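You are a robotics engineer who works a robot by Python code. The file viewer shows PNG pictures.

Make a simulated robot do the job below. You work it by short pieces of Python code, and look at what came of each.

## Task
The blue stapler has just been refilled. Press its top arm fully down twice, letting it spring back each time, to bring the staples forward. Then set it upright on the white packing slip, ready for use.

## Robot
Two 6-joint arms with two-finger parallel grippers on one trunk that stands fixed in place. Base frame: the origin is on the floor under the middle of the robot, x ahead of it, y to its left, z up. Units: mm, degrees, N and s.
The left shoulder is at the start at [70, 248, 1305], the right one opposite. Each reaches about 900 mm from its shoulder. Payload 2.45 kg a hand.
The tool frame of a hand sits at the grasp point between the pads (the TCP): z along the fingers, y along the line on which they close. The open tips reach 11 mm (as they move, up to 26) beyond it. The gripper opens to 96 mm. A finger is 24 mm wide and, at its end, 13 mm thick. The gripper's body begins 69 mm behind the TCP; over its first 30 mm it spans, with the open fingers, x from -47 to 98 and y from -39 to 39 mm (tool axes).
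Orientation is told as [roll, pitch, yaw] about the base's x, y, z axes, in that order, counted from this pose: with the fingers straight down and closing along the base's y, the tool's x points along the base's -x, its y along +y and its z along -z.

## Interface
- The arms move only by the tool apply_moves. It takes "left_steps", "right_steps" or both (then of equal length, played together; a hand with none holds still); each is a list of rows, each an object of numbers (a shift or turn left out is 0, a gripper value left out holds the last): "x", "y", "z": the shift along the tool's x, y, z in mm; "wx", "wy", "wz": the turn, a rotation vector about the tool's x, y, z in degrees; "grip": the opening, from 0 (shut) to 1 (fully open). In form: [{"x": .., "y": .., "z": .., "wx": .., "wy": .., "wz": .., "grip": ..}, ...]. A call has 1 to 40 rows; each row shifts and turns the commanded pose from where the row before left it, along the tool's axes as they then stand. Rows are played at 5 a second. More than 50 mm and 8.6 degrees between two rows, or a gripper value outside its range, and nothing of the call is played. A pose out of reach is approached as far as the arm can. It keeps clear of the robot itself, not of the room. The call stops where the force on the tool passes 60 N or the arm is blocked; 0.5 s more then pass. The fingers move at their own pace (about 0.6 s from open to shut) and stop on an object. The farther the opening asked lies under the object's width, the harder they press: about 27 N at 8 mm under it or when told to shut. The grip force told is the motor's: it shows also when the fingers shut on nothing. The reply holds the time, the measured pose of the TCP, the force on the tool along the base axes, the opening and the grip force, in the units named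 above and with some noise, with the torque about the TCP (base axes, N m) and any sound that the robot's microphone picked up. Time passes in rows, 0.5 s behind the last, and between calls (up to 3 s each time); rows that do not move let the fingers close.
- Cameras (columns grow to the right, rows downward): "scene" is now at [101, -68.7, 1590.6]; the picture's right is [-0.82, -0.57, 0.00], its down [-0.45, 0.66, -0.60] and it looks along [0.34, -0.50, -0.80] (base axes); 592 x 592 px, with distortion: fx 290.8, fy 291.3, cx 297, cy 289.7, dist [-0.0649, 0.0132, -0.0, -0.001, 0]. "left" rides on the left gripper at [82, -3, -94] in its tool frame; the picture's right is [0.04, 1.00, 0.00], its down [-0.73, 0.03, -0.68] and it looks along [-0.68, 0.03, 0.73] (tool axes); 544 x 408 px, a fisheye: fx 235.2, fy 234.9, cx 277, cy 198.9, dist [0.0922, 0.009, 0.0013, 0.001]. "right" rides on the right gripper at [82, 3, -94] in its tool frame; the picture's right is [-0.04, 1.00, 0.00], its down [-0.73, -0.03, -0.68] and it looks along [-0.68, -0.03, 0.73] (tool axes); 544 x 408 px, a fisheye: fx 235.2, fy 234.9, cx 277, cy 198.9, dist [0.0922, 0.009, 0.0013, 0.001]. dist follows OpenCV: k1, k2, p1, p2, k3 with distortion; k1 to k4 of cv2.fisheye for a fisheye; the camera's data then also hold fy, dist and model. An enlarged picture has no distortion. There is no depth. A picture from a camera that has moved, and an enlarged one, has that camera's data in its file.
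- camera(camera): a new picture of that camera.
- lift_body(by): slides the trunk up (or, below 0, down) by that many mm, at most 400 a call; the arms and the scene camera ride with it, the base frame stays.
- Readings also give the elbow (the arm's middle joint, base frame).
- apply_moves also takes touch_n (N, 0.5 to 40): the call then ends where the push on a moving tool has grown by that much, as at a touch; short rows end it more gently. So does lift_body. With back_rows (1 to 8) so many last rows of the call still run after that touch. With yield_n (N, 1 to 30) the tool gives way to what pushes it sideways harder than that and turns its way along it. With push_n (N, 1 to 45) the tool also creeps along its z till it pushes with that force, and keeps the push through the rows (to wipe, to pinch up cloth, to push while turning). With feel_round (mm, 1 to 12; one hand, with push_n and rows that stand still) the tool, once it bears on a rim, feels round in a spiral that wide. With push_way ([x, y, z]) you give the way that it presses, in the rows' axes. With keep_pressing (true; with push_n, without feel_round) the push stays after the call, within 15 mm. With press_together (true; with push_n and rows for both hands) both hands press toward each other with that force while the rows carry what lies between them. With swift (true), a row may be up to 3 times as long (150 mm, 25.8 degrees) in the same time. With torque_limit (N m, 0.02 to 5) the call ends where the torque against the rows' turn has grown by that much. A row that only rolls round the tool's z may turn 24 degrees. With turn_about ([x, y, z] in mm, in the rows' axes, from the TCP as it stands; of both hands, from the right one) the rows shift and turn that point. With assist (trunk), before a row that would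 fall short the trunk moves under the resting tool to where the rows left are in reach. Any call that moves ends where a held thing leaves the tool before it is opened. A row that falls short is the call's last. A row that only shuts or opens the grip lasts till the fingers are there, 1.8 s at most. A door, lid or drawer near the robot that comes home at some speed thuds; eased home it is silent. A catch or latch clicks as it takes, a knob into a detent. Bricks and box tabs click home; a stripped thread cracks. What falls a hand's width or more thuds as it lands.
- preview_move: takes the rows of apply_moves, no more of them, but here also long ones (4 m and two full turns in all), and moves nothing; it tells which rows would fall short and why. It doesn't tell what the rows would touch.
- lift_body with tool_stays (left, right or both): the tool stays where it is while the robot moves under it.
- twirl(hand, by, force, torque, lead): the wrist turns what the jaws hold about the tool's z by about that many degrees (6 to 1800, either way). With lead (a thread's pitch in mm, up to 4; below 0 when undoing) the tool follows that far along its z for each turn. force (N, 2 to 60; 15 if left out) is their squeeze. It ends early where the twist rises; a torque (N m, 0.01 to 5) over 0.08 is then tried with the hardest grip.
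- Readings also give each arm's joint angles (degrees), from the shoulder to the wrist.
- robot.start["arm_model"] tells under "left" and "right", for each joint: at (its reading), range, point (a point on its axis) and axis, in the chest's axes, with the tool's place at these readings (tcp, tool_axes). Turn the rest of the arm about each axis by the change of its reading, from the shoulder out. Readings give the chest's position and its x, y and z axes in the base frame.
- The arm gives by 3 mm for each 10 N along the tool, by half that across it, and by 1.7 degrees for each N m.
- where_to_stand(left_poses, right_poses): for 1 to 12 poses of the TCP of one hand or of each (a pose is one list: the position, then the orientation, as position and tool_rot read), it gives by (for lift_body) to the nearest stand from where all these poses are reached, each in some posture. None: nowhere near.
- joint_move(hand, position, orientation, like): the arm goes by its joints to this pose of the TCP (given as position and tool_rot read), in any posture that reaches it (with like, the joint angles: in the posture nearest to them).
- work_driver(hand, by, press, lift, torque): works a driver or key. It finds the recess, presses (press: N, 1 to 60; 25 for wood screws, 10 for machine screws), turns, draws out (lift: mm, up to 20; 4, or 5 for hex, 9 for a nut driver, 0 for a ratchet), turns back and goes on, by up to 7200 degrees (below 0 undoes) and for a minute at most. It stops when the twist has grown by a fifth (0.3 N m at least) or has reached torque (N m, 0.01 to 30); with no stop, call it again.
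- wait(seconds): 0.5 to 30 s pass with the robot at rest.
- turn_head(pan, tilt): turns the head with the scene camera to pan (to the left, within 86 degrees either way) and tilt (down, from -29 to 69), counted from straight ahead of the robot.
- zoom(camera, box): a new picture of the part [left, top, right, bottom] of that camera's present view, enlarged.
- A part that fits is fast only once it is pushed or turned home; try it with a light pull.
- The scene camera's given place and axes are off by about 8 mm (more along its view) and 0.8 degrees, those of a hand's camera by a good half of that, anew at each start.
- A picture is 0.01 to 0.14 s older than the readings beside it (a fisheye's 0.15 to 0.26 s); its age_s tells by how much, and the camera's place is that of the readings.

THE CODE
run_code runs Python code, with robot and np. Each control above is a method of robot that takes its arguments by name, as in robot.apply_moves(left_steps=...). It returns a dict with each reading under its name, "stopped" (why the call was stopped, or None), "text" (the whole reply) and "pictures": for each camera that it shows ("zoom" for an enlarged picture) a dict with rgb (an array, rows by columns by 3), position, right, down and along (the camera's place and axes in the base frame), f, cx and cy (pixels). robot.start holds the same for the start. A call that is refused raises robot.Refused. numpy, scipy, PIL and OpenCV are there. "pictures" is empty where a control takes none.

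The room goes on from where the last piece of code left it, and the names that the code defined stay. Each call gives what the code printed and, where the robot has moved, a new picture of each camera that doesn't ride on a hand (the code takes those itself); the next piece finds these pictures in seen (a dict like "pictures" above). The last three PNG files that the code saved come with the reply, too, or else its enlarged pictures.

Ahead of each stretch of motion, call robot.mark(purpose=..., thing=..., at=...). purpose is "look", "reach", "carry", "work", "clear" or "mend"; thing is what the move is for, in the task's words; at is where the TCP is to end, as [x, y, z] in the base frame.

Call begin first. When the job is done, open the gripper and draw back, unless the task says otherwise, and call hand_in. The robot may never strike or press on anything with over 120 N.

Request:
begin()

```text
The code runs in /workdir/runs/start0.
clock: 0.0
left_position: [563.8, 247.5, 975.6]
left_tool_rot: [0.2, 0.0, 0.0]
left_ft_force: [0.3, 0.5, 0.2]
left_moment: [0.02, -0.01, 0.0]
left_opening: 96.0
left_finger_force: 0.1
left_joint angles: [119.0, 0.1, 0.0, 96.9, 0.0, -22.1, 0.0]
left_elbow: [413.5, 250.9, 1461.9]
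right_position: [312.2, -432.4, 955.6]
right_tool_rot: [0.2, 0.1, 0.0]
right_ft_force: [0.1, 0.2, -0.4]
right_moment: [-0.02, 0.01, 0.04]
right_opening: 96.0
right_finger_force: 0.0
right_joint angles: [147.7, 87.5, 0.0, 133.6, 67.9, 65.6, -130.8]
right_elbow: [105.0, -624.5, 1302.7]
trunk travel left (down, up): [-790.0, 50.0]
chest position: [4.3, -1.9, 1304.6]
chest axes: [[1.0, 0.0, -0.0032], [0.0, 1.0, 0.0015], [0.0032, -0.0015, 1.0]]
head pan, tilt: [-55.4, 52.9]
at 0 s; pictures: scene
```

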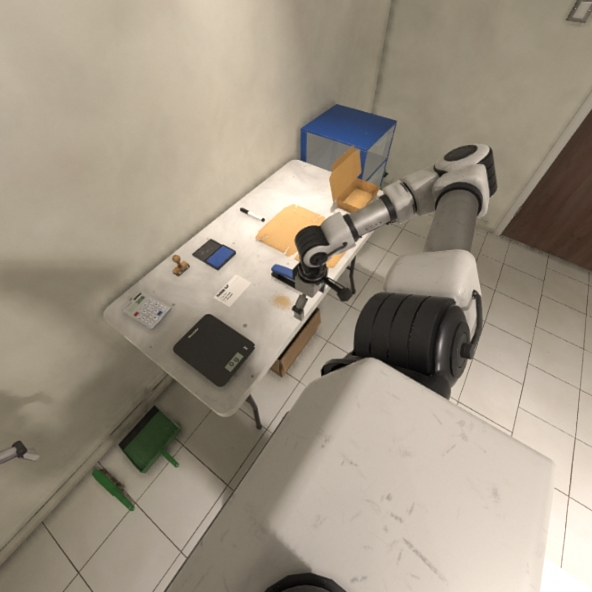

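```python
from PIL import Image
import cv2
print(robot.start.keys())
def sv(p,name):
    Image.fromarray(np.asarray(p['rgb']).astype(np.uint8)).save(name)
def info(p):
    print({k:(np.round(v,4).tolist() if not isinstance(v,str) else v) for k,v in p.items() if k!='rgb'}, np.asarray(p['rgb']).shape)
s0=robot.start['pictures']['scene']; info(s0)
z1=robot.zoom(camera='scene',box=[180,200,360,380])['pictures']['zoom']; info(z1); sv(z1,'z1.png')
z2=robot.zoom(camera='scene',box=[240,235,340,335])['pictures']['zoom']; info(z2); sv(z2,'z2.png')
r0=robot.camera(camera='right')['pictures']['right']; info(r0); sv(r0,'r0.png')
print(robot.start['arm_model'])
```

```text
dict_keys(['stopped', 'text', 'clock', 'left_position', 'left_tool_rot', 'left_ft_force', 'left_moment', 'left_opening', 'left_finger_force', 'left_joint angles', 'left_elbow', 'right_position', 'right_tool_rot', 'right_ft_force', 'right_moment', 'right_opening', 'right_finger_force', 'right_joint angles', 'right_elbow', 'trunk travel left (down, up)', 'chest position', 'chest axes', 'head pan, tilt', 'pictures', 'arm_model'])
{'position': [101.0, -68.7, 1590.6], 'right': [-0.8232, -0.5678, 0.0018], 'down': [-0.4546, 0.6572, -0.6012], 'along': [0.3402, -0.4957, -0.7991], 'f': 290.8, 'cx': 297.0, 'cy': 289.7, 'fy': 291.3, 'dist': [-0.0649, 0.0132, -0.0, -0.001, 0.0], 'model': 'radial', 'age_s': 0.117} (592, 592, 3)
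{'position': [101.0, -68.7, 1590.6], 'right': [-0.8232, -0.5678, 0.0018], 'down': [-0.4546, 0.6572, -0.6012], 'along': [0.3402, -0.4957, -0.7991], 'f': 942.9, 'cx': 385.3, 'cy': 294.9, 'age_s': 0.117} (592, 592, 3)
{'position': [101.0, -68.7, 1590.6], 'right': [-0.8232, -0.5678, 0.0018], 'down': [-0.4546, 0.6572, -0.6012], 'along': [0.3402, -0.4957, -0.7991], 'f': 1714.4, 'cx': 337.5, 'cy': 323.7, 'age_s': 0.117} (592, 592, 3)
{'position': [231.1, -429.1, 1047.5], 'right': [0.0409, 0.9992, 0.0011], 'down': [0.7349, -0.0308, 0.6775], 'along': [0.6769, -0.0269, -0.7355], 'f': 235.2, 'cx': 277.0, 'cy': 198.9, 'fy': 234.9, 'dist': [0.0922, 0.009, 0.0013, 0.001], 'model': 'fisheye', 'age_s': 0.185} (408, 544, 3)
{'left': {'at': [119.03, 0.09, 0.0, 96.85, -0.03, -22.05, -0.05], 'range': [[-66.0, 170.0], [-23.0, 147.0], [0.0, 0.0], [2.0, 144.0], [-164.0, 164.0], [-115.0, 115.0], [-172.0, 172.0]], 'point': [[65.8, 177.8, 0.2], [65.8, 250.1, 0.1], [164.2, 250.4, 55.1], [409.0, 250.9, 156.4], [475.5, 250.9, 76.1], [556.0, 250.5, -119.6], [556.3, 250.4, -174.6]], 'axis': [[0.0, -1.0, 0.0015], [-0.488, 0.0013, 0.8728], [0.0, 0.0, 0.0], [-0.0013, 1.0, -0.0022], [-0.3804, 0.0015, 0.9248], [0.0008, -1.0, 0.002], [-0.0054, 0.002, 1.0]], 'slides': [False, False, False, False, False, False, False], 'tcp': [557.1, 250.1, -326.2], 'tool_axes': [[-1.0, 0.0, -0.0054], [0.0, 1.0, -0.002], [0.0054, -0.002, -1.0]]}, 'right': {'at': [147.7, 87.49, 0.0, 133.59, 67.88, 65.59, -130.85], 'range': [[-66.0, 170.0], [-23.0, 147.0], [0.0, 0.0], [2.0, 144.0], [-164.0, 164.0], [-115.0, 115.0], [-172.0, 172.0]], 'point': [[65.8, -174.0, 0.7], [65.8, -246.3, 0.8], [68.5, -358.9, 5.2], [100.8, -621.7, -1.1], [178.9, -575.7, -52.6], [305.4, -430.0, -139.8], [305.6, -430.1, -194.8]], 'axis': [[0.0, -1.0, 0.0015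], [0.847, -0.0008, -0.5316], [0.0, 0.0, 0.0], [0.5311, 0.0451, 0.8461], [0.5974, 0.6882, -0.4117], [-0.7566, 0.6539, -0.0049], [0.0049, -0.0019, -1.0]], 'slides': [False, False, False, False, False, False, False], 'tcp': [306.4, -430.4, -346.4], 'tool_axes': [[-1.0, -0.0003, -0.0049], [-0.0003, 1.0, -0.0019], [0.0049, -0.0019, -1.0]]}}
at 0 s; pictures: z1.png, z2.png, r0.png
```

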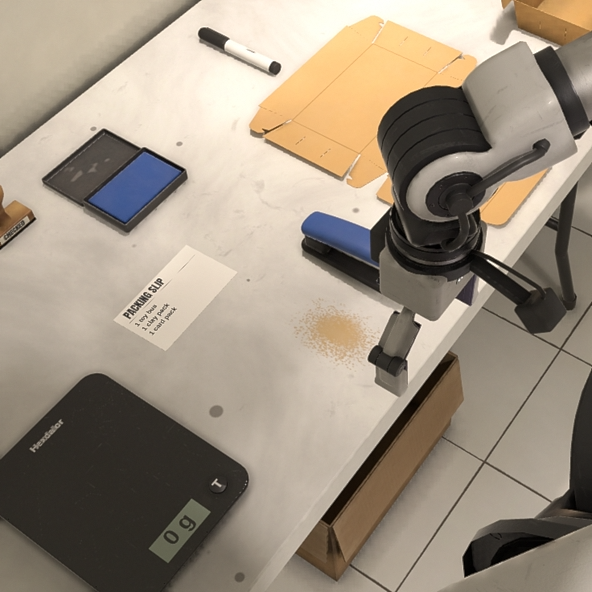

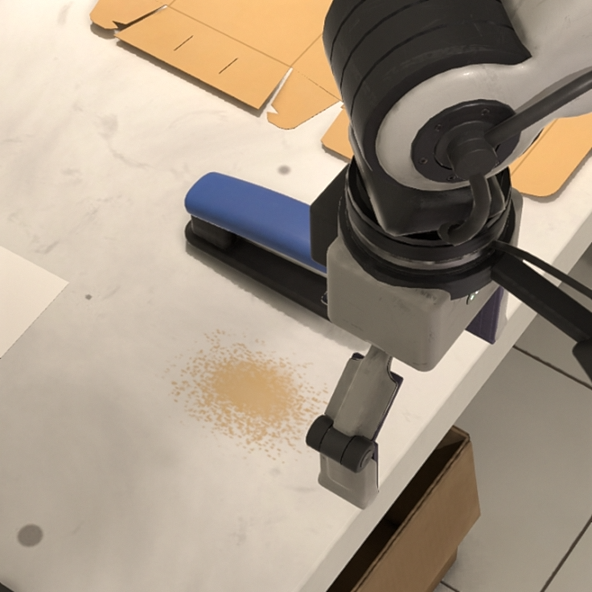

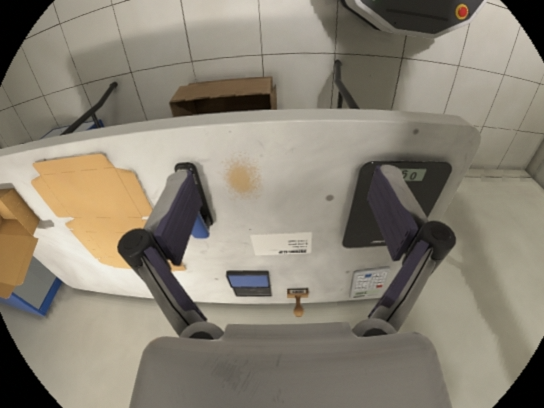

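```python
def ray(p,u,v):
    f=p['f']; fy=p.get('fy',f); K=np.array([[f,0,p['cx']],[0,fy,p['cy']],[0,0,1.]])
    pt=np.array([[[u,v]]],float)
    if p.get('model')=='fisheye':
        x,y=cv2.fisheye.undistortPoints(pt,K,np.array(p['dist'],float))[0,0]
    elif p.get('dist') is not None:
        x,y=cv2.undistortPoints(pt,K,np.array(p['dist'],float))[0,0]
    else:
        x,y=(u-p['cx'])/f,(v-p['cy'])/fy
    d=np.array(p['right'])*x+np.array(p['down'])*y+np.array(p['along'])
    return np.array(p['position'],float),d/np.linalg.norm(d)
def onz(p,u,v,z):
    o,d=ray(p,u,v); return o+d*(z-o[2])/d[2]
def tri(*obs):
    A=np.zeros((3,3));b=np.zeros(3);R=[]
    for p,u,v in obs:
        o,d=ray(p,u,v); M=np.eye(3)-np.outer(d,d); A+=M;b+=M@o;R.append((o,M))
    X=np.linalg.solve(A,b)
    return np.round(X,1),[round(float(np.linalg.norm(M@(X-o))),1) for o,M in R]
def proj(p,X):
    X=np.atleast_2d(np.array(X,float))-np.array(p['position'])
    c=np.stack([X@np.array(p[k]) for k in('right','down','along')],1)
    f=p['f']; fy=p.get('fy',f); K=np.array([[f,0,p['cx']],[0,fy,p['cy']],[0,0,1.]])
    if p.get('model')=='fisheye':
        return cv2.fisheye.projectPoints(c[None],np.zeros(3),np.zeros(3),K,np.array(p['dist'],float))[0][0]
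    D=np.array(p['dist'],float) if p.get('dist') is not None else np.zeros(5)
    return cv2.projectPoints(c,np.zeros(3),np.zeros(3),K,D)[0][:,0]
z3=robot.zoom(camera='right',box=[150,150,250,250])['pictures']['zoom']; info(z3); sv(z3,'z3.png')
z4=robot.zoom(camera='right',box=[215,205,325,315])['pictures']['zoom']; info(z4); sv(z4,'z4.png')
z5=robot.zoom(camera='scene',box=[180,228,270,318])['pictures']['zoom']; info(z5); sv(z5,'z5.png')
```

```text
{'position': [231.1, -429.1, 1047.5], 'right': [0.0409, 0.9992, 0.0011], 'down': [0.7349, -0.0308, 0.6775], 'along': [0.6769, -0.0269, -0.7355], 'f': 1151.1, 'cx': 676.4, 'cy': 265.8, 'age_s': 0.185} (544, 544, 3)
{'position': [231.1, -429.1, 1047.5], 'right': [0.0409, 0.9992, 0.0011], 'down': [0.7349, -0.0308, 0.6775], 'along': [0.6769, -0.0269, -0.7355], 'f': 1069.1, 'cx': 307.1, 'cy': -27.8, 'age_s': 0.185} (544, 544, 3)
{'position': [101.0, -68.7, 1590.6], 'right': [-0.8232, -0.5678, 0.0018], 'down': [-0.4546, 0.6572, -0.6012], 'along': [0.3402, -0.4957, -0.7991], 'f': 1883.0, 'cx': 766.5, 'cy': 405.6, 'age_s': 0.117} (592, 592, 3)
at 0 s; pictures: z3.png, z4.png, z5.png
```

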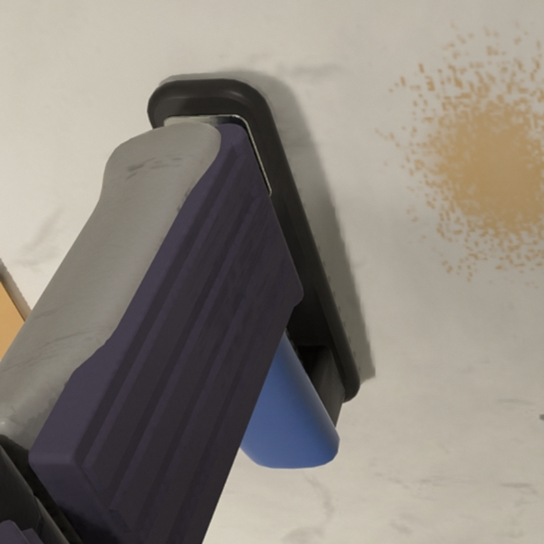

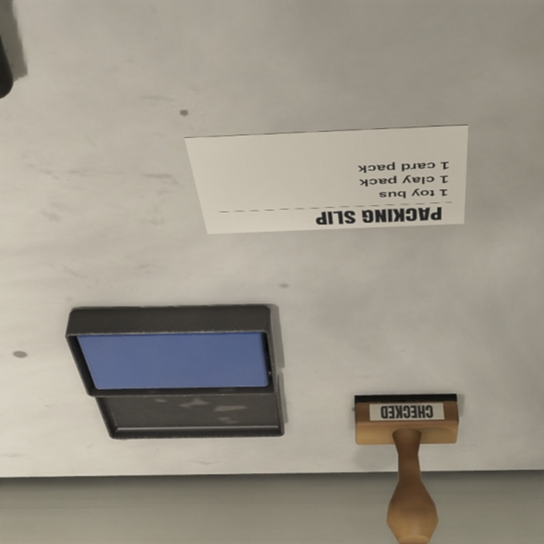

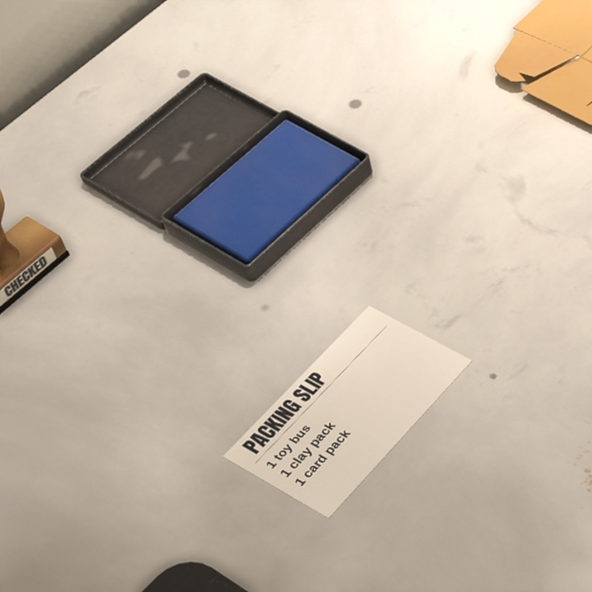

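```python
pairs=[((369,306),(207,234)),((472,360),(185,138)),((329,517),(468,125)),((223,456),(464,224)),((493,376),(184,112)),((355,104),(20,354)),((264,308),(284,286))]
for a,b in pairs: print(tri((z5,*a),(z4,*b)))
for zt in (720,730,740,750):
    print(zt,[np.round(onz(z5,*a,zt))[:2].tolist() for a,b in pairs[:4]],[np.round(onz(z4,*b,zt))[:2].tolist() for a,b in pairs[:4]])
print('blue nose',tri((z2,196,186),(z3,293,466)))
```

```text
(array([ 677.5, -503.3,  757.5]), [10.3, 10.3])
(array([ 601.1, -504.8,  760.3]), [10.8, 10.8])
(array([ 590.5, -381.5,  766.2]), [9.6, 9.6])
(array([ 665.9, -378.8,  763.7]), [9.6, 9.6])
(array([ 584.3, -503.1,  759.9]), [10.7, 10.7])
(array([ 805.2, -626.9,  748.6]), [10.6, 10.6])
(array([ 725.5, -468.2,  757.9]), [10.1, 10.1])
720 [[711.0, -534.0], [633.0, -538.0], [627.0, -407.0], [705.0, -404.0]] [[721.0, -503.0], [639.0, -505.0], [635.0, -368.0], [718.0, -365.0]]
730 [[704.0, -529.0], [627.0, -532.0], [621.0, -404.0], [698.0, -400.0]] [[707.0, -500.0], [627.0, -503.0], [623.0, -370.0], [703.0, -367.0]]
740 [[697.0, -524.0], [621.0, -527.0], [615.0, -400.0], [691.0, -396.0]] [[692.0, -498.0], [615.0, -500.0], [611.0, -372.0], [688.0, -369.0]]
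750 [[690.0, -518.0], [615.0, -522.0], [609.0, -396.0], [684.0, -393.0]] [[677.0, -496.0], [602.0, -498.0], [598.0, -374.0], [673.0, -371.0]]
blue nose (array([ 572.6, -594. ,  787. ]), [9.6, 9.6])
at 0 s; pictures: none, as the robot has not moved
```

```python
from scipy.spatial.transform import Rotation as Rot
R0=np.diag([-1.,1,-1])
def Rof(rpy): return Rot.from_euler('xyz',rpy,degrees=True).as_matrix()@R0
for nm,pt,z in [('rear L',(150,95),758),('rear R',(255,88),758),('rear mid',(200,80),750),('front R',(358,392),750)]:
    print(nm,np.round(onz(z3,*pt,z)))
print('nose',[np.round(onz(z3,293,467,z)) for z in (790,800,810)])
print('table edge',np.round(onz(r0,200,125,748)),np.round(onz(r0,400,118,748)),np.round(onz(r0,460,190,748)))
for yaw in (90,-90):
    print(robot.where_to_stand(right_poses=[[555,-590,850,0,0,0],[555,-590,800,0,0,0],[495,-590,775,0,0,0],[638,-435,775,0,0,yaw],[638,-435,830,0,0,yaw]])['text'])
def rows_to(p0,Ra,p1,Rb,n,g0=None,g1=None,ease=True):
    rows=[];p=np.array(p0,float);R=Ra
    rv=Rot.from_matrix(Ra.T@Rb).as_rotvec()
    for i in range(1,n+1):
        t=i/n; s=(3*t*t-2*t**3) if ease else t
        pn=np.array(p0)+(np.array(p1,float)-np.array(p0))*s; Rn=Ra@Rot.from_rotvec(rv*s).as_matrix()
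        d=R.T@(pn-p); w=Rot.from_matrix(R.T@Rn).as_rotvec(degrees=True)
        r=dict(x=float(d[0]),y=float(d[1]),z=float(d[2]),wx=float(w[0]),wy=float(w[1]),wz=float(w[2]))
        if g1 is not None: r['grip']=float(g1 if g0 is None else g0+(g1-g0)*t)
        rows.append(r);p=pn;R=Rn
    return rows
P=robot.start['right_position'];Rc=Rof(robot.start['right_tool_rot'])
for yaw in (90,-90):
    rows=rows_to(P,Rc,[555,-590,850],R0,3)+rows_to([555,-590,850],R0,[555,-590,800],R0,1)+rows_to([555,-590,800],R0,[495,-590,775],R0,1)+rows_to([495,-590,775],R0,[638,-435,775],Rof([0,0,yaw]),3)
    print(robot.preview_move(right_steps=rows)['text'])
l0=robot.camera(camera='left')['pictures']['left']; sv(l0,'l0.png')
```

```text
rear L [ 421. -595.  758.]
rear R [ 420. -563.  758.]
rear mid [ 422. -582.  750.]
front R [ 567. -567.  750.]
nose [array([ 561., -581.,  790.]), array([ 548., -575.,  800.]), array([ 536., -570.,  810.])]
table edge [ 362. -542.  748.] [ 358. -260.  748.] [498. -82. 748.]
by: -300.0
by: -300.0
right hand would fall short: row 2, 3, 4, 5, 6, 7, 8 (row 2: joint 6 at its end (1 is at the shoulder); short by 39.0 mm and 1.0 degrees; another posture of the arm reaches the last pose; with assist the robot looks for a place from which the rows are in reach)
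right hand would fall short: row 2, 3, 4, 5, 6, 7, 8 (row 2: joint 6 at its end (1 is at the shoulder); short by 39.0 mm and 1.0 degrees; another posture of the arm reaches the last pose; with assist the robot looks for a place from which the rows are in reach)
at 0 s; pictures: scene, l0.png
```

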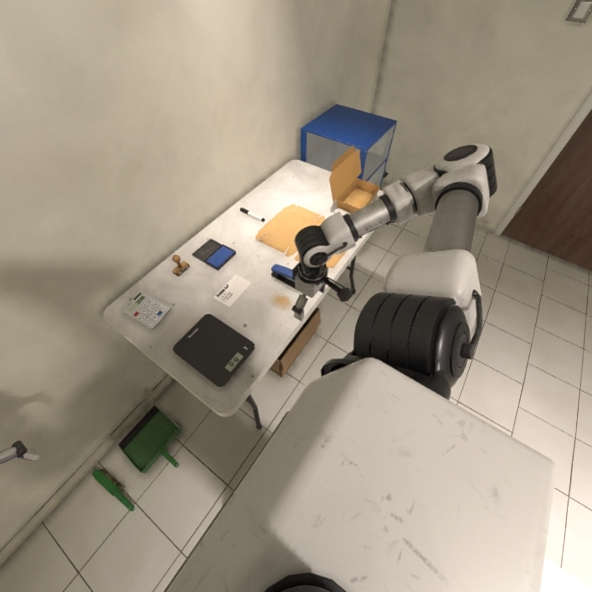

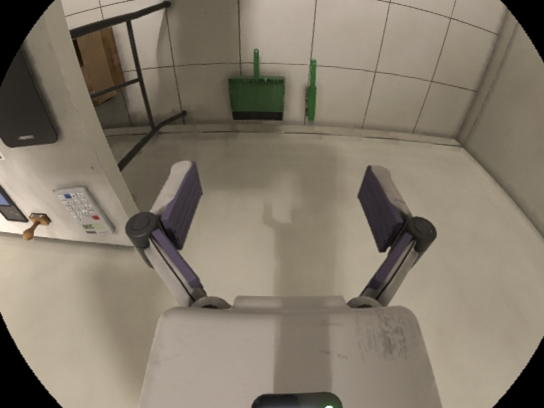

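```python
from scipy.optimize import least_squares
am=robot.start['arm_model']['right']
C0=np.array(robot.start['chest position']);CA=np.array(robot.start['chest axes']).T
def fk(q,dz=0,full=False):
    R=np.eye(3);t=np.zeros(3);pts=[]
    for i in range(7):
        a=np.array(am['axis'][i]);p=np.array(am['point'][i])
        pts.append(C0+[0,0,dz]+CA@(R@p+t))
        if np.linalg.norm(a)<.5: continue
        Ri=Rot.from_rotvec(a/np.linalg.norm(a)*np.radians(q[i]-am['at'][i])).as_matrix()
        t=t+R@(p-Ri@p);R=R@Ri
    X=C0+[0,0,dz]+CA@(R@np.array(am['tcp'])+t); RT=CA@R@np.array(am['tool_axes']).T
    return (X,RT,pts) if full else (X,RT)
idx=[0,1,3,4,5,6]
def ik(X,RT,q0,dz=0):
    def f(v):
        q=np.zeros(7);q[idx]=v;x,r=fk(q,dz)
        return np.r_[x-X,Rot.from_matrix(RT.T@r).as_rotvec()*300]
    s=least_squares(f,np.array(q0)[idx]);q=np.zeros(7);q[idx]=s.x
    return q,np.linalg.norm(s.fun)
def follow(q,a,b,n=8):
    (Xa,ya,da),(Xb,yb,db)=a,b
    for t in np.linspace(0,1,n+1)[1:]:
        q,e=ik(np.array(Xa)*(1-t)+np.array(Xb)*t,Rof([0,0,ya*(1-t)+yb*t]),q,da*(1-t)+db*t)
    return q,e
for dz in (-100,-150,-200,-250,-300):
    q=np.array(am['at']);print('dz',dz)
    wp=[(P,0,0),(P,0,dz),([450,-585,900],0,dz),([555,-585,850],0,dz),([555,-585,800],0,dz),([495,-585,775],0,dz),([638,-435,775],0,dz),([638,-435,775],-90,dz)]
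    for a,b in zip(wp,wp[1:]):
        q,e=follow(q,a,b);print('  ',b[:2],np.round(q[idx]),round(e,1),'elbow',np.round(fk(q,dz,True)[2][3]))
```

```text
dz -100
   ([312.2, -432.4, 955.6], 0) [ 170.   90.  137.   83.   86. -132.] 20.6 elbow [ 101. -624. 1200.]
   ([450, -585, 900], 0) [ 194.  119.   94.   62.  106. -177.] 0.0 elbow [ 146. -576. 1034.]
   ([555, -585, 850], 0) [ 216.  140.   67.   33.  107. -195.] 0.0 elbow [ 265. -488.  989.]
   ([555, -585, 800], 0) [ 214.  142.   62.   31.  101. -197.] 0.0 elbow [ 263. -478.  976.]
   ([495, -585, 775], 0) [ 200.  137.   74.   41.   98. -191.] 0.0 elbow [ 193. -507.  959.]
   ([638, -435, 775], 0) [ 222.  161.   55.   14.   99. -191.] 0.0 elbow [ 333. -370.  963.]
   ([638, -435, 775], -90) [ 222.  161.   55.   14.   99. -101.] 0.0 elbow [ 333. -370.  963.]
dz -150
   ([312.2, -432.4, 955.6], 0) [ 182.   90.  138.   91.   94. -132.] 22.8 elbow [ 101. -624. 1156.]
   ([450, -585, 900], 0) [ 199.  117.   96.   65.  111. -175.] 0.0 elbow [ 154. -584. 1006.]
   ([555, -585, 850], 0) [ 219.  139.   70.   34.  114. -194.] 0.0 elbow [ 272. -497.  956.]
   ([555, -585, 800], 0) [ 216.  140.   67.   33.  107. -195.] 0.0 elbow [ 265. -488.  939.]
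   ([495, -585, 775], 0) [ 202.  133.   80.   44.  104. -188.] 0.0 elbow [ 194. -522.  927.]
   ([638, -435, 775], 0) [ 224.  160.   62.   15.  107. -190.] 0.0 elbow [ 337. -376.  921.]
   ([638, -435, 775], -90) [ 224.  160.   62.   15.  107. -100.] 0.0 elbow [ 337. -376.  921.]
dz -200
   ([312.2, -432.4, 955.6], 0) [ 193.   90.  137.  100.  101. -132.] 18.8 elbow [ 100. -624. 1112.]
   ([450, -585, 900], 0) [ 155.   64.   96.  113.   63. -174.] 0.0 elbow [ 167. -587. 1239.]
   ([555, -585, 850], 0) [ 125.   42.   72.  149.   49. -196.] 0.0 elbow [ 315. -501. 1239.]
   ([555, -585, 800], 0) [ 118.   41.   70.  154.   44. -199.] 0.0 elbow [ 334. -496. 1209.]
   ([495, -585, 775], 0) [ 123.   50.   83.  137.   38. -188.] 0.0 elbow [ 291. -534. 1213.]
   ([638, -435, 775], 0) [ 109.   21.   66.  170.   42. -192.] 0.0 elbow [ 412. -381. 1191.]
   ([638, -435, 775], -90) [ 109.   21.   66.  170.   42. -102.] 0.0 elbow [ 412. -381. 1191.]
dz -250
   ([312.2, -432.4, 955.6], 0) [ 204.   90.  135.  107.  107. -132.] 8.8 elbow [  98. -624. 1067.]
   ([450, -585, 900], 0) [ 161.   63.   95.  115.   69. -175.] 0.0 elbow [ 153. -584. 1205.]
   ([555, -585, 850], 0) [ 131.   43.   73.  147.   55. -194.] 0.0 elbow [ 298. -503. 1214.]
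   ([555, -585, 800], 0) [ 125.   42.   72.  149.   49. -196.] 0.0 elbow [ 315. -501. 1189.]
   ([495, -585, 775], 0) [ 132.   52.   86.  132.   45. -185.] 0.0 elbow [ 264. -543. 1188.]
   ([638, -435, 775], 0) [ 115.   21.   69.  167.   46. -190.] 0.0 elbow [ 400. -384. 1178.]
   ([638, -435, 775], -90) [ 115.   21.   69.  167.   46. -100.] 0.0 elbow [ 400. -384. 1178.]
dz -300
   ([312.2, -432.4, 955.6], 0) [ 224.  106.  132.  114.  130. -123.] 0.0 elbow [ 164. -609.  951.]
   ([450, -585, 900], 0) [ 224.  120.   94.   64.  136. -176.] 0.0 elbow [ 222. -575.  893.]
   ([555, -585, 850], 0) [ 235.  138.   72.   30.  131. -196.] 0.0 elbow [ 316. -501.  873.]
   ([555, -585, 800], 0) [ 229.  137.   73.   33.  126. -194.] 0.0 elbow [ 299. -503.  847.]
   ([495, -585, 775], 0) [ 214.  127.   87.   51.  122. -183.] 0.0 elbow [ 222. -548.  833.]
   ([638, -435, 775], 0) [ 234.  158.   70.   15.  126. -189.] 0.0 elbow [ 372. -386.  825.]
   ([638, -435, 775], -90) [234. 158.  70.  15. 126. -99.] 0.0 elbow [ 372. -386.  825.]
at 0 s; pictures: none, as the robot has not moved
```

```python
for dz in (0,-60,-120):
    q=np.array([120,50,0,85,-45,-40,-5.]);print('dz',dz)
    wp=[([450,-585,900],0,dz),([450,-585,900],0,dz),([555,-585,850],0,dz),([555,-585,800],0,dz),([495,-585,770],0,dz),([638,-435,770],90,dz),([638,-435,770],-90,dz),([638,-435,900],-90,dz)]
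    for a,b in zip(wp,wp[1:]):
        q,e=follow(q,a,b);print('  ',b[:2],np.round(q[idx]),round(e,1),'elbow',np.round(fk(q,dz,True)[2][3]))
q1,e=ik(np.array([450,-585,1020]),R0,[120,50,0,85,-45,-40,-5.],0);print(q1,e)
for t in np.linspace(0,1,9):
    X,RT=fk(np.array(am['at'])*(1-t)+q1*t);print(np.round(X),np.round(RT[:,2],2))
```

```text
dz 0
   ([450, -585, 900], 0) [115.  52.  86. -47. -27.  -6.] 0.0 elbow [ 292. -545. 1374.]
   ([555, -585, 850], 0) [ 92.  35.  54.  -2. -37. -34.] 0.0 elbow [ 378. -465. 1285.]
   ([555, -585, 800], 0) [ 81.  33.  44.   7. -39. -38.] 0.0 elbow [ 378. -451. 1227.]
   ([495, -585, 770], 0) [ 83.  36.  57.   9. -28. -44.] 0.0 elbow [ 368. -470. 1238.]
   ([638, -435, 770], 90) [  73.   16.   28.    7.  -46. -110.] 0.0 elbow [ 406. -354. 1170.]
   ([638, -435, 770], -90) [ 73.  16.  28.   7. -46.  70.] 0.0 elbow [ 406. -354. 1170.]
   ([638, -435, 900], -90) [ 99.  19.  59.  -4. -39.  74.] 0.0 elbow [ 425. -373. 1327.]
dz -60
   ([450, -585, 900], 0) [128.  58.  91. -59. -37.   2.] 0.0 elbow [ 248. -565. 1345.]
   ([555, -585, 850], 0) [103.  38.  63. -13. -38. -27.] 0.0 elbow [ 365. -480. 1282.]
   ([555, -585, 800], 0) [ 94.  36.  56.  -4. -37. -33.] 0.0 elbow [ 376. -468. 1235.]
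   ([495, -585, 770], 0) [ 96.  40.  68.  -8. -26. -33.] 0.0 elbow [ 358. -491. 1242.]
   ([638, -435, 770], 90) [  87.   18.   47.    1.  -40. -109.] 0.0 elbow [ 426. -363. 1195.]
   ([638, -435, 770], -90) [ 87.  18.  47.   1. -40.  71.] 0.0 elbow [ 426. -363. 1195.]
   ([638, -435, 900], -90) [107.  20.  65.  -9. -41.  77.] 0.0 elbow [ 416. -379. 1319.]
dz -120
   ([450, -585, 900], 0) [141.  62.  95. -65. -49.   5.] 0.0 elbow [ 206. -580. 1302.]
   ([555, -585, 850], 0) [113.  40.  68. -23. -42. -21.] 0.0 elbow [ 345. -492. 1269.]
   ([555, -585, 800], 0) [105.  39.  64. -15. -39. -26.] 0.0 elbow [ 362. -482. 1231.]
   ([495, -585, 770], 0) [107.  44.  76. -26. -29. -20.] 0.0 elbow [ 335. -511. 1235.]
   ([638, -435, 770], 90) [  97.   19.   57.   -4.  -39. -106.] 0.0 elbow [ 426. -371. 1198.]
   ([638, -435, 770], -90) [ 97.  19.  57.  -4. -39.  74.] 0.0 elbow [ 426. -371. 1198.]
   ([638, -435, 900], -90) [115.  21.  69. -12. -45.  79.] 0.0 elbow [ 401. -384. 1304.]
[140.78149442  61.94713013   0.          94.62822163 -65.46744887
 -48.72736849   5.44179522] 3.6837841460621286e-13
[ 310. -432.  957.] [ 0. -0. -1.]
[ 395. -463.  967.] [ 0.33 -0.05 -0.94]
[ 465. -478.  995.] [ 0.59 -0.02 -0.81]
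[ 512. -475. 1026.] [ 0.73  0.1  -0.68]
[ 531. -462. 1044.] [ 0.74  0.26 -0.62]
[ 527. -455. 1044.] [ 0.63  0.39 -0.67]
[ 506. -469. 1030.] [ 0.44  0.41 -0.8 ]
[ 477. -513. 1016.] [ 0.22  0.28 -0.94]
[ 450. -585. 1020.] [-0. -0. -1.]
at 0 s; pictures: none, as the robot has not moved
```

```python
tgt=[540,-585,975]
q1,e=ik(np.array(tgt),R0,[120,50,0,85,-45,-40,-5.],0);print(np.round(q1),e)
print('min z',min(fk(np.array(am['at'])*(1-t)+q1*t)[0][2] for t in np.linspace(0,1,21)),'max x',max(fk(np.array(am['at'])*(1-t)+q1*t)[0][0] for t in np.linspace(0,1,21)))
robot.mark(purpose='reach',thing='blue stapler',at=tgt)
r=robot.joint_move(hand='right',position=tgt,orientation=[0,0,0],like=[float(v) for v in q1]);print(r['text'])
r1=robot.camera(camera='right')['pictures']['right']; info(r1); sv(r1,'r1.png')
z6=robot.zoom(camera='scene',box=[262,243,332,313])['pictures']['zoom']; info(z6); sv(z6,'z6.png')
c=proj(r1,[495,-585,780])[0];print(c)
z7=robot.zoom(camera='right',box=[int(c[0]-60),0,int(c[0]+60),120])['pictures']['zoom']; info(z7); sv(z7,'z7.png')
```

```text
[116.  43.   0.  73. -28. -41. -18.] 1.1583613396379862e-10
min z 951.2033746314364 max x 556.1491755003941
clock: 2.6
left_position: [562.3, 247.8, 975.8]
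left_tool_rot: [0.2, 0.0, 0.0]
left_ft_force: [0.1, -0.3, -0.5]
left_moment: [0.01, -0.01, -0.01]
left_opening: 96.0
left_finger_force: 0.1
left_joint angles: [119.2, 0.0, 0.0, 97.3, -0.1, -21.8, 0.1]
left_elbow: [417.5, 246.2, 1463.5]
right_position: [540.3, -586.5, 973.6]
right_tool_rot: [0.1, 0.0, 0.0]
right_ft_force: [1.0, -0.1, 0.0]
right_moment: [-0.01, 0.04, -0.01]
right_opening: 96.0
right_finger_force: 0.2
right_joint angles: [117.1, 43.1, 0.0, 73.8, -28.8, -40.1, -17.0]
right_elbow: [328.2, -503.6, 1403.9]
trunk travel left (down, up): [-790.0, 50.0]
chest position: [5.0, -2.1, 1304.7]
chest axes: [[1.0, 0.0001, -0.0042], [-0.0001, 1.0, 0.0017], [0.0042, -0.0017, 1.0]]
head pan, tilt: [-55.4, 52.9]
{'position': [460.5, -584.3, 1065.3], 'right': [0.0397, 0.9992, -0.001], 'down': [0.7333, -0.0285, 0.6792], 'along': [0.6788, -0.0276, -0.7339], 'f': 235.2, 'cx': 277.0, 'cy': 198.9, 'fy': 234.9, 'dist': [0.0922, 0.009, 0.0013, 0.001], 'model': 'fisheye', 'age_s': 0.163} (408, 544, 3)
{'position': [102.4, -69.0, 1590.6], 'right': [-0.8231, -0.5679, 0.0025], 'down': [-0.4553, 0.6573, -0.6006], 'along': [0.3394, -0.4955, -0.7995], 'f': 2451.9, 'cx': 295.5, 'cy': 394.8, 'age_s': 0.095} (592, 592, 3)
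[277.8670816   46.22800011]
{'position': [460.5, -584.3, 1065.3], 'right': [0.0397, 0.9992, -0.001], 'down': [0.7333, -0.0285, 0.6792], 'along': [0.6788, -0.0276, -0.7339], 'f': 780.0, 'cx': 271.8, 'cy': 812.9, 'age_s': 0.163} (544, 544, 3)
at 3 s; pictures: scene, r1.png, z6.png, z7.png
```

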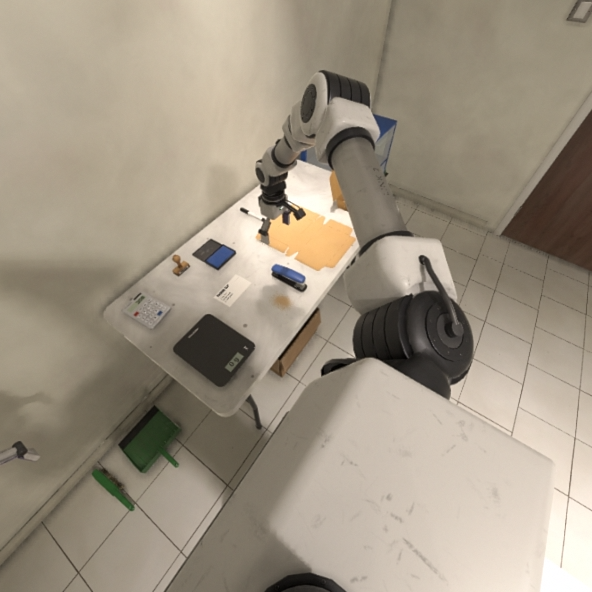

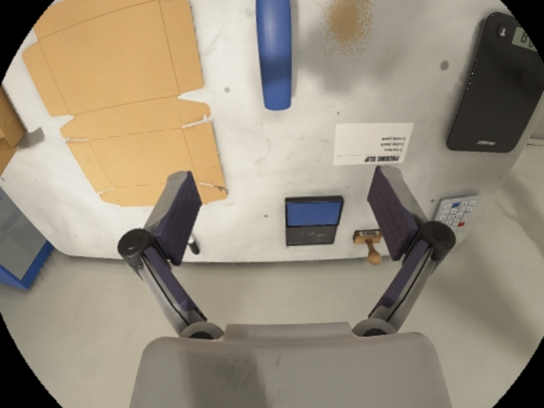

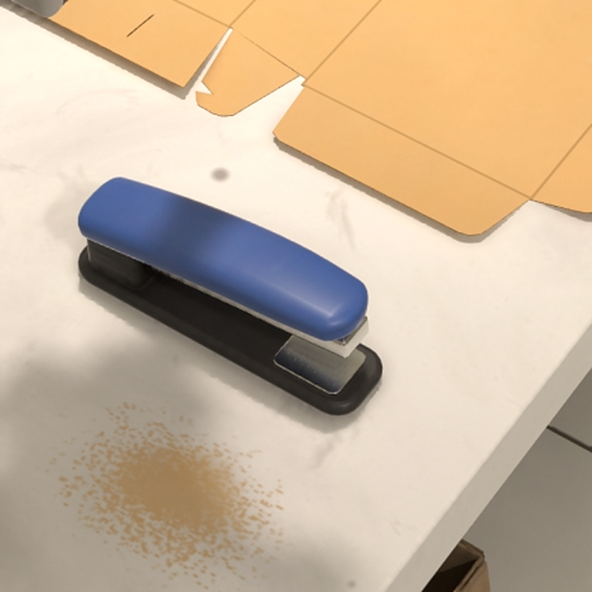

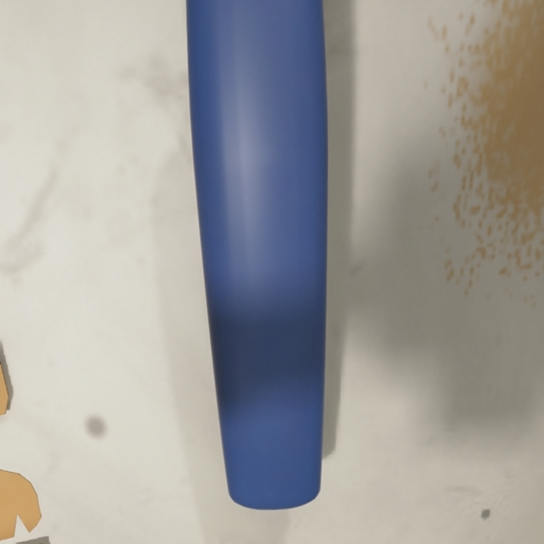

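```python
z8=robot.zoom(camera='right',box=[320,90,430,200])['pictures']['zoom']; info(z8); sv(z8,'z8.png')
z9=robot.zoom(camera='right',box=[160,70,300,210])['pictures']['zoom']; info(z9); sv(z9,'z9.png')
z10=robot.zoom(camera='scene',box=[267,256,311,300])['pictures']['zoom']; info(z10); sv(z10,'z10.png')
```

```text
{'position': [460.5, -584.3, 1065.3], 'right': [0.0397, 0.9992, -0.001], 'down': [0.7333, -0.0285, 0.6792], 'along': [0.6788, -0.0276, -0.7339], 'f': 931.0, 'cx': -171.6, 'cy': 524.2, 'age_s': 0.163} (544, 544, 3)
{'position': [460.5, -584.3, 1065.3], 'right': [0.0397, 0.9992, -0.001], 'down': [0.7333, -0.0285, 0.6792], 'along': [0.6788, -0.0276, -0.7339], 'f': 797.6, 'cx': 458.1, 'cy': 503.8, 'age_s': 0.163} (544, 544, 3)
{'position': [102.4, -69.0, 1590.6], 'right': [-0.8231, -0.5679, 0.0025], 'down': [-0.4553, 0.6573, -0.6006], 'along': [0.3394, -0.4955, -0.7995], 'f': 3908.1, 'cx': 403.4, 'cy': 453.6, 'age_s': 0.095} (592, 592, 3)
at 3 s; pictures: z8.png, z9.png, z10.png
```

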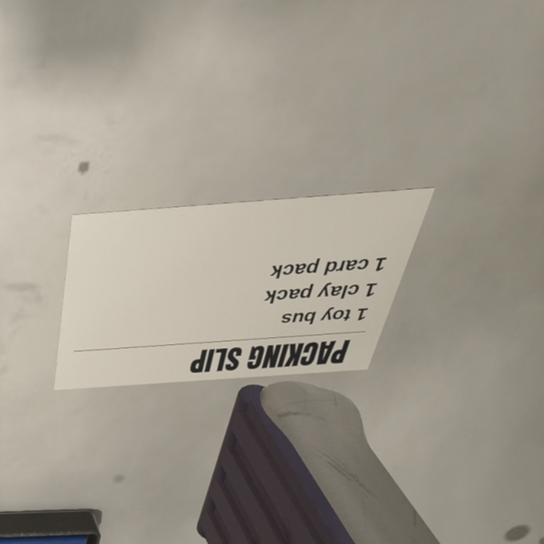

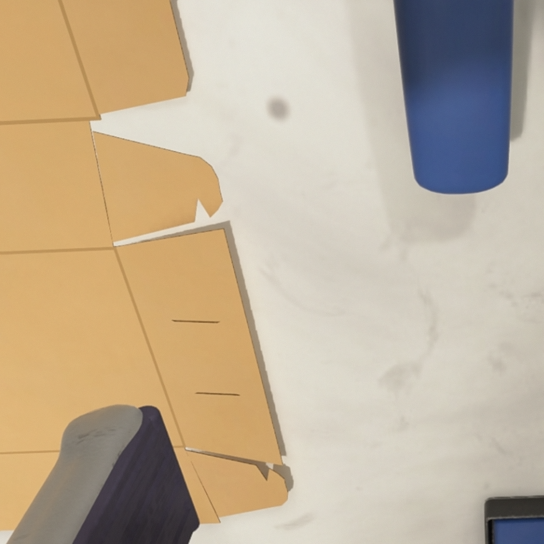

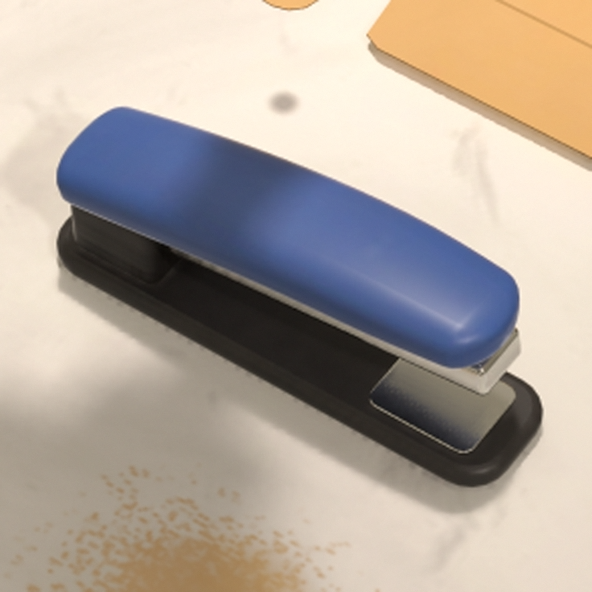

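```python
import copy
def corr(p,e):
    q=dict(p);R=Rot.from_rotvec(np.radians(e[3:6])).as_matrix()
    q['position']=np.array(p['position'])+e[:3]
    for k in('right','down','along'): q[k]=R@np.array(p[k])
    return q
obs=[
 [('s',z5,369,306),('h',z4,207,234),('h',z8,54,390)],
 [('s',z5,472,360),('h',z4,185,138),('h',z8,73,214.5)],
 [('s',z5,329,517),('h',z4,468,125),('h',z8,434,187.5)],
 [('s',z5,223,456),('h',z4,464,224),('h',z8,368,369.5)],
 [('s',z5,493,376),('h',z4,184,112),('h',z8,84,167)],
 [('s',z5,264,308),('h',z4,284,286),('h',z8,119,478)],
 [('s',z5,355,104),('h',z4,20,354)],
 [('s',z10,284,102),('h',z9,278,108)],
 [('s',z10,367,37),('h',z9,187,96)],
 [('s',z1,216,411),('h',r0,329.5,197.5),('h',r1,444.5,65)],
]
def res(v):
    E={'s':v[:6],'h':v[6:12]};zt=v[12];out=[*(v[:3]/7),*(v[3:6]/.6),*(v[6:9]/3),*(v[9:12]/.35)]
    for i,o in enumerate(obs):
        X=[v[13+2*i],v[14+2*i],zt]
        for c,p,u,w in o:
            oo,d=ray(corr(p,E[c]),u,w);D=X-oo;D/=np.linalg.norm(D)
            out+=list((D-d)/0.002)
    return np.array(out)
v0=np.r_[np.zeros(12),748,np.concatenate([onz(o[1][1],*o[1][2:],748)[:2] for o in obs])]
S=least_squares(res,v0);v=S.x;Es,Eh,zt=v[:6],v[6:12],v[12]
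print(np.round(v[:13],2),np.round(v[13:].reshape(-1,2),1),S.cost, np.sqrt(np.diag(np.linalg.inv(S.jac.T@S.jac)))[12:15])
Z10=corr(z10,Es);Z3=corr(z3,Eh);Z7=corr(z7,Eh);Z9=corr(z9,Eh)
print('anvil front +y corner',tri((Z10,467,452),(Z3,243,119)),'anvil rear +y',tri((Z10,370,400),(Z3,271,194)))
print('blue rear top',tri((Z10,85,130),(Z3,293,467),(Z9,461,193)))
for z in (790,800,810):
    print(z,[np.round(onz(Z7,u,w,z)[:2],1).tolist() for u,w in[(186,5),(323,5),(194,180),(328,180),(228,490),(321,490),(275,509)]])
```

```text
[-4.0400e+00  1.0510e+01  3.1800e+00  8.1000e-01  7.0000e-02 -4.1000e-01
  7.4000e-01 -1.9300e+00 -5.8000e-01 -1.0000e-01  2.5000e-01 -5.0000e-01
  7.3984e+02] [[ 687.1 -503.9]
 [ 610.8 -505.6]
 [ 607.  -378.6]
 [ 683.2 -376.3]
 [ 593.5 -503.9]
 [ 736.8 -468.7]
 [ 803.2 -625.5]
 [ 552.  -660. ]
 [ 546.2 -693.5]
 [ 513.  -352.2]] 6.693472205484589 [3.38464198 3.26151624 3.41067404]
anvil front +y corner (array([ 435.7, -578.6,  747.6]), [0.2, 0.2]) anvil rear +y (array([ 468.3, -579.9,  744.9]), [0.3, 0.3])
blue rear top (array([ 571.5, -591.9,  779.2]), [0.4, 0.4, 0.8])
790 [[443.6, -607.2], [445.2, -573.7], [476.9, -609.1], [478.7, -572.4], [560.7, -607.0], [562.2, -574.8], [568.0, -591.1]]
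800 [[444.2, -606.5], [445.8, -574.1], [476.4, -608.3], [478.1, -572.9], [557.1, -606.3], [558.5, -575.3], [564.1, -590.9]]
810 [[444.9, -605.7], [446.4, -574.6], [475.8, -607.5], [477.4, -573.4], [553.4, -605.5], [554.9, -575.7], [560.3, -590.7]]
at 3 s; pictures: none, as the robot has not moved
```

```python
np.set_printoptions(suppress=True)
def ony(p,u,v,y):
    o,d=ray(p,u,v); return np.round(o+d*(y-o[1])/d[1],1)
print('blue lower edge',[ony(Z10,u,w,y).tolist() for u,w,y in[(70,200,-575),(170,245,-574),(300,303,-573),(400,347,-574),(450,368,-578)]])
print('base lower edge',[ony(Z10,u,w,-571.5).tolist() for u,w in[(80,281),(250,375),(450,482)]])
print('base lower edge on table',[np.round(onz(Z10,u,w,zt),1).tolist() for u,w in[(80,281),(250,375),(450,482),(520,455)]])
print('mag corner',ony(Z10,484,393,-580),ony(Z10,484,374,-580),ony(Z10,521,351,-602))
print('top ridge',[ony(Z10,u,w,-591).tolist() for u,w in[(88,135),(200,160),(300,195),(400,240),(470,288),(492,320)]])
print('silhouette',[ony(Z10,u,w,-602).tolist() for u,w in[(125,107),(200,130),(300,164),(400,208),(470,248),(510,278)]])
print('base in hand view',[np.round(onz(Z3,u,w,z),1).tolist() for u,w,z in[(200,79,741),(268,100,741),(359,385,741),(148,110,747)]])
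print('anvil',[np.round(onz(Z10,u,w,747),1).tolist() for u,w in[(467,455),(517,400),(368,400)]])
```

```text
blue lower edge [[564.2, -575.0, 770.8], [529.2, -574.0, 776.3], [485.4, -573.0, 783.0], [454.0, -574.0, 785.5], [441.0, -578.0, 781.7]]
base lower edge [[560.8, -571.5, 741.3], [502.4, -571.5, 740.7], [436.4, -571.5, 741.8]]
base lower edge on table [[561.6, -572.4, 739.8], [502.9, -572.0, 739.8], [437.1, -572.7, 739.8], [426.4, -590.7, 739.8]]
mag corner [ 431.5 -580.   775.7] [ 431.6 -580.   783.8] [ 434.1 -602.   768.2]
top ridge [[569.3, -591.0, 779.3], [530.5, -591.0, 794.1], [497.4, -591.0, 801.6], [465.5, -591.0, 804.6], [443.5, -591.0, 800.0], [436.5, -591.0, 791.5]]
silhouette [[564.5, -602.0, 783.6], [538.6, -602.0, 790.6], [505.3, -602.0, 798.3], [473.0, -602.0, 801.7], [450.8, -602.0, 800.2], [438.2, -602.0, 796.4]]
base in hand view [[424.3, -590.4, 741.0], [433.2, -571.4, 741.0], [568.8, -574.4, 741.0], [431.1, -607.4, 747.0]]
anvil [[435.5, -578.3, 747.0], [434.5, -601.3, 747.0], [468.0, -578.7, 747.0]]
at 3 s; pictures: none, as the robot has not moved
```

```python
def brief(r):
    print({k:r[k] for k in('stopped','clock','right_position','right_tool_rot','right_ft_force','right_moment','right_opening','right_finger_force','right_joint angles')})
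    ex=[l for l in r['text'].split('\n') if not l.startswith(('left_','right_','clock','trunk','chest','head'))]
    if ex: print(ex)
robot.mark(purpose='reach',thing='blue stapler top arm',at=[450,-591,845])
r=robot.lift_body(by=-80);brief(r)
r=robot.apply_moves(right_steps=rows_to(r['right_position'],Rof(r['right_tool_rot']),[450,-591,845],R0,6,1,0));brief(r)
r2=robot.camera(camera='right')['pictures']['right']; sv(r2,'r2.png')
z11=robot.zoom(camera='right',box=[205,60,345,200])['pictures']['zoom']; sv(z11,'z11.png')
sc=robot.camera(camera='scene')['pictures']['scene'];c=proj(corr(sc,Es),[490,-591,790])[0];print(c)
sbox=[int(c[0]-30),int(c[1]-30),int(c[0]+30),int(c[1]+30)]
z12=robot.zoom(camera='scene',box=sbox)['pictures']['zoom']; sv(z12,'z12.png')
```

```text
{'stopped': None, 'clock': 4.2, 'right_position': [542.0, -585.4, 894.7], 'right_tool_rot': [-0.2, -0.1, 0.0], 'right_ft_force': [0.1, -0.2, -0.5], 'right_moment': [-0.02, 0.01, -0.01], 'right_opening': 96.0, 'right_finger_force': 0.1, 'right_joint angles': [117.2, 43.1, 0.0, 73.9, -28.9, -40.0, -16.9]}
{'stopped': None, 'clock': 6.4, 'right_position': [448.0, -590.5, 846.0], 'right_tool_rot': [0.2, -0.1, 0.1], 'right_ft_force': [-0.1, 0.0, 0.9], 'right_moment': [-0.03, 0.01, -0.01], 'right_opening': 0.4, 'right_finger_force': 20.1, 'right_joint angles': [121.7, 56.3, 0.0, 89.5, -55.5, -31.6, -1.0]}
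["right joints allow a turn about the tool's z of: [170.0, -170.0]"]
[290.44275897 258.31635413]
at 6 s; pictures: scene, r2.png, z11.png, z12.png
```

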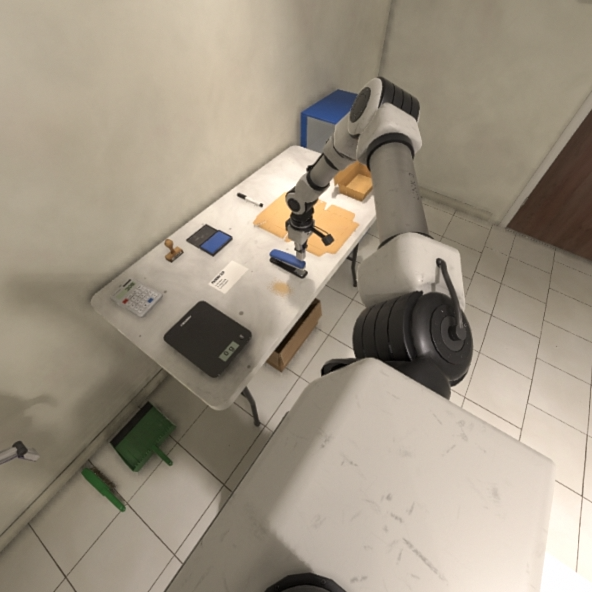

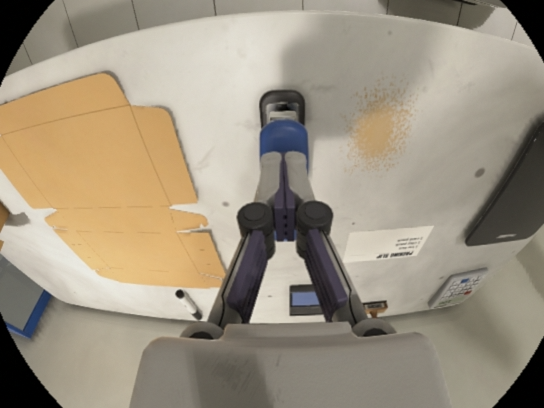

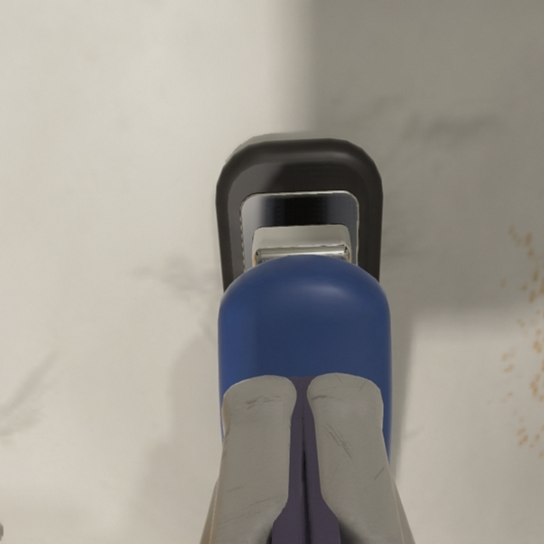

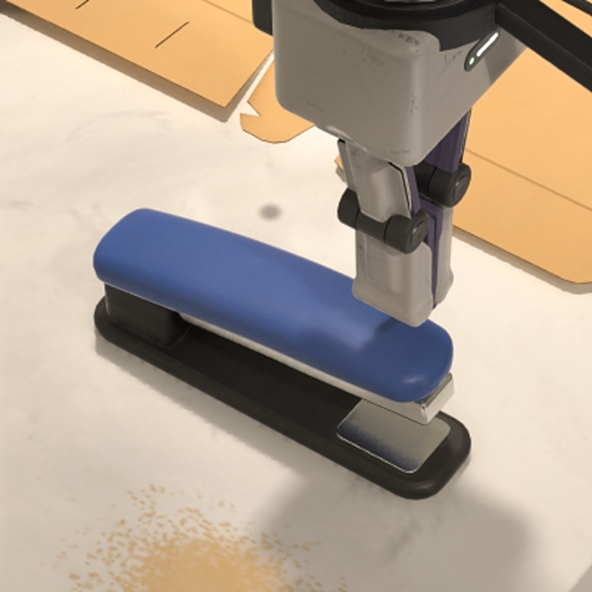

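```python
Z11=corr(z11,Eh);Z12=corr(z12,Es)
print('anvil corner',tri((Z12,412,472),(Z11,355,193),(Z3,243,119)))
print('mag low +y',tri((Z12,427,424),(Z11,347,226)),'mag low -y',tri((Z12,455,391),(Z11,256,228)))
print('base sides',np.round(onz(Z11,216,200,745),1),np.round(onz(Z11,383,200,745),1),'front',np.round(onz(Z11,298,139,741),1))
print('blue sides',np.round(onz(Z11,218,330,795),1),np.round(onz(Z11,391,330,795),1),'front',np.round(onz(Z11,303,255,785),1))
print('finger tip corner',tri((Z12,420,326),(Z11,375,380)), ony(Z12,353,295,-578),ony(Z12,420,326,-578))
```

```text
anvil corner (array([ 433.6, -576.7,  750.2]), [0.7, 0.7, 0.3])
mag low +y (array([ 430.6, -580. ,  774.7]), [0.1, 0.1]) mag low -y (array([ 431. , -598.2,  773.5]), [0.4, 0.4])
base sides [ 434.9 -608.5  745. ] [ 436.6 -569.8  745. ] front [ 423.7 -589.1  741. ]
blue sides [ 441.3 -605.8  795. ] [ 442.8 -572.7  795. ] front [ 431.6 -589.   785. ]
finger tip corner (array([ 434. , -578.4,  824.7]), [1.2, 1.2]) [ 459.1 -578.   823.1] [ 432.9 -578.   824.4]
at 6 s; pictures: none, as the robot has not moved
```

```python
def path_rows(r,pts,Rs=None,grips=None):
    p=np.array(r['right_position'],float);R=Rof(r['right_tool_rot']);rows=[]
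    for i,pn in enumerate(pts):
        pn=np.array(pn,float);Rn=R if Rs is None else Rs[i]
        d=R.T@(pn-p);w=Rot.from_matrix(R.T@Rn).as_rotvec(degrees=True)
        row=dict(x=float(d[0]),y=float(d[1]),z=float(d[2]),wx=float(w[0]),wy=float(w[1]),wz=float(w[2]))
        if grips is not None and grips[i] is not None: row['grip']=float(grips[i])
        rows.append(row);p=pn;R=Rn
    return rows
def press_pts(zs):
    return [[450.5-np.clip((826-z)/22,0,1)*3.5,-589.5,z] for z in zs]
zs=[841,836,831,826,821,816,812,809]+list(np.arange(807,780,-2.))
robot.mark(purpose='work',thing='blue stapler top arm',at=[447,-589.5,802])
r=robot.apply_moves(right_steps=path_rows(r,press_pts(zs)),touch_n=32);brief(r)
za=robot.zoom(camera='right',box=[205,80,345,220])['pictures']['zoom']; sv(za,'za.png')
zb=robot.zoom(camera='scene',box=sbox)['pictures']['zoom']; sv(zb,'zb.png')
```

```text
{'stopped': "stopped in row 16 (right hand): the force on the tool changed by as much as was asked; the commanded pose now lies on the row's line, as far along as the tool got", 'clock': 10.1, 'right_position': [446.4, -589.7, 807.3], 'right_tool_rot': [0.3, 0.0, 0.1], 'right_ft_force': [-2.2, 1.5, 9.6], 'right_moment': [0.06, -0.04, 0.0], 'right_opening': 0.4, 'right_finger_force': 20.9, 'right_joint angles': [112.9, 52.5, 0.0, 85.4, -44.0, -25.8, -9.3]}
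["right joints allow a turn about the tool's z of: [180.0, -160.0]", 'heard: thud', "stopped in row 16 (right hand): the force on the tool changed by as much as was asked; the commanded pose now lies on the row's line, as far along as the tool got"]
at 10 s; pictures: scene, za.png, zb.png
```

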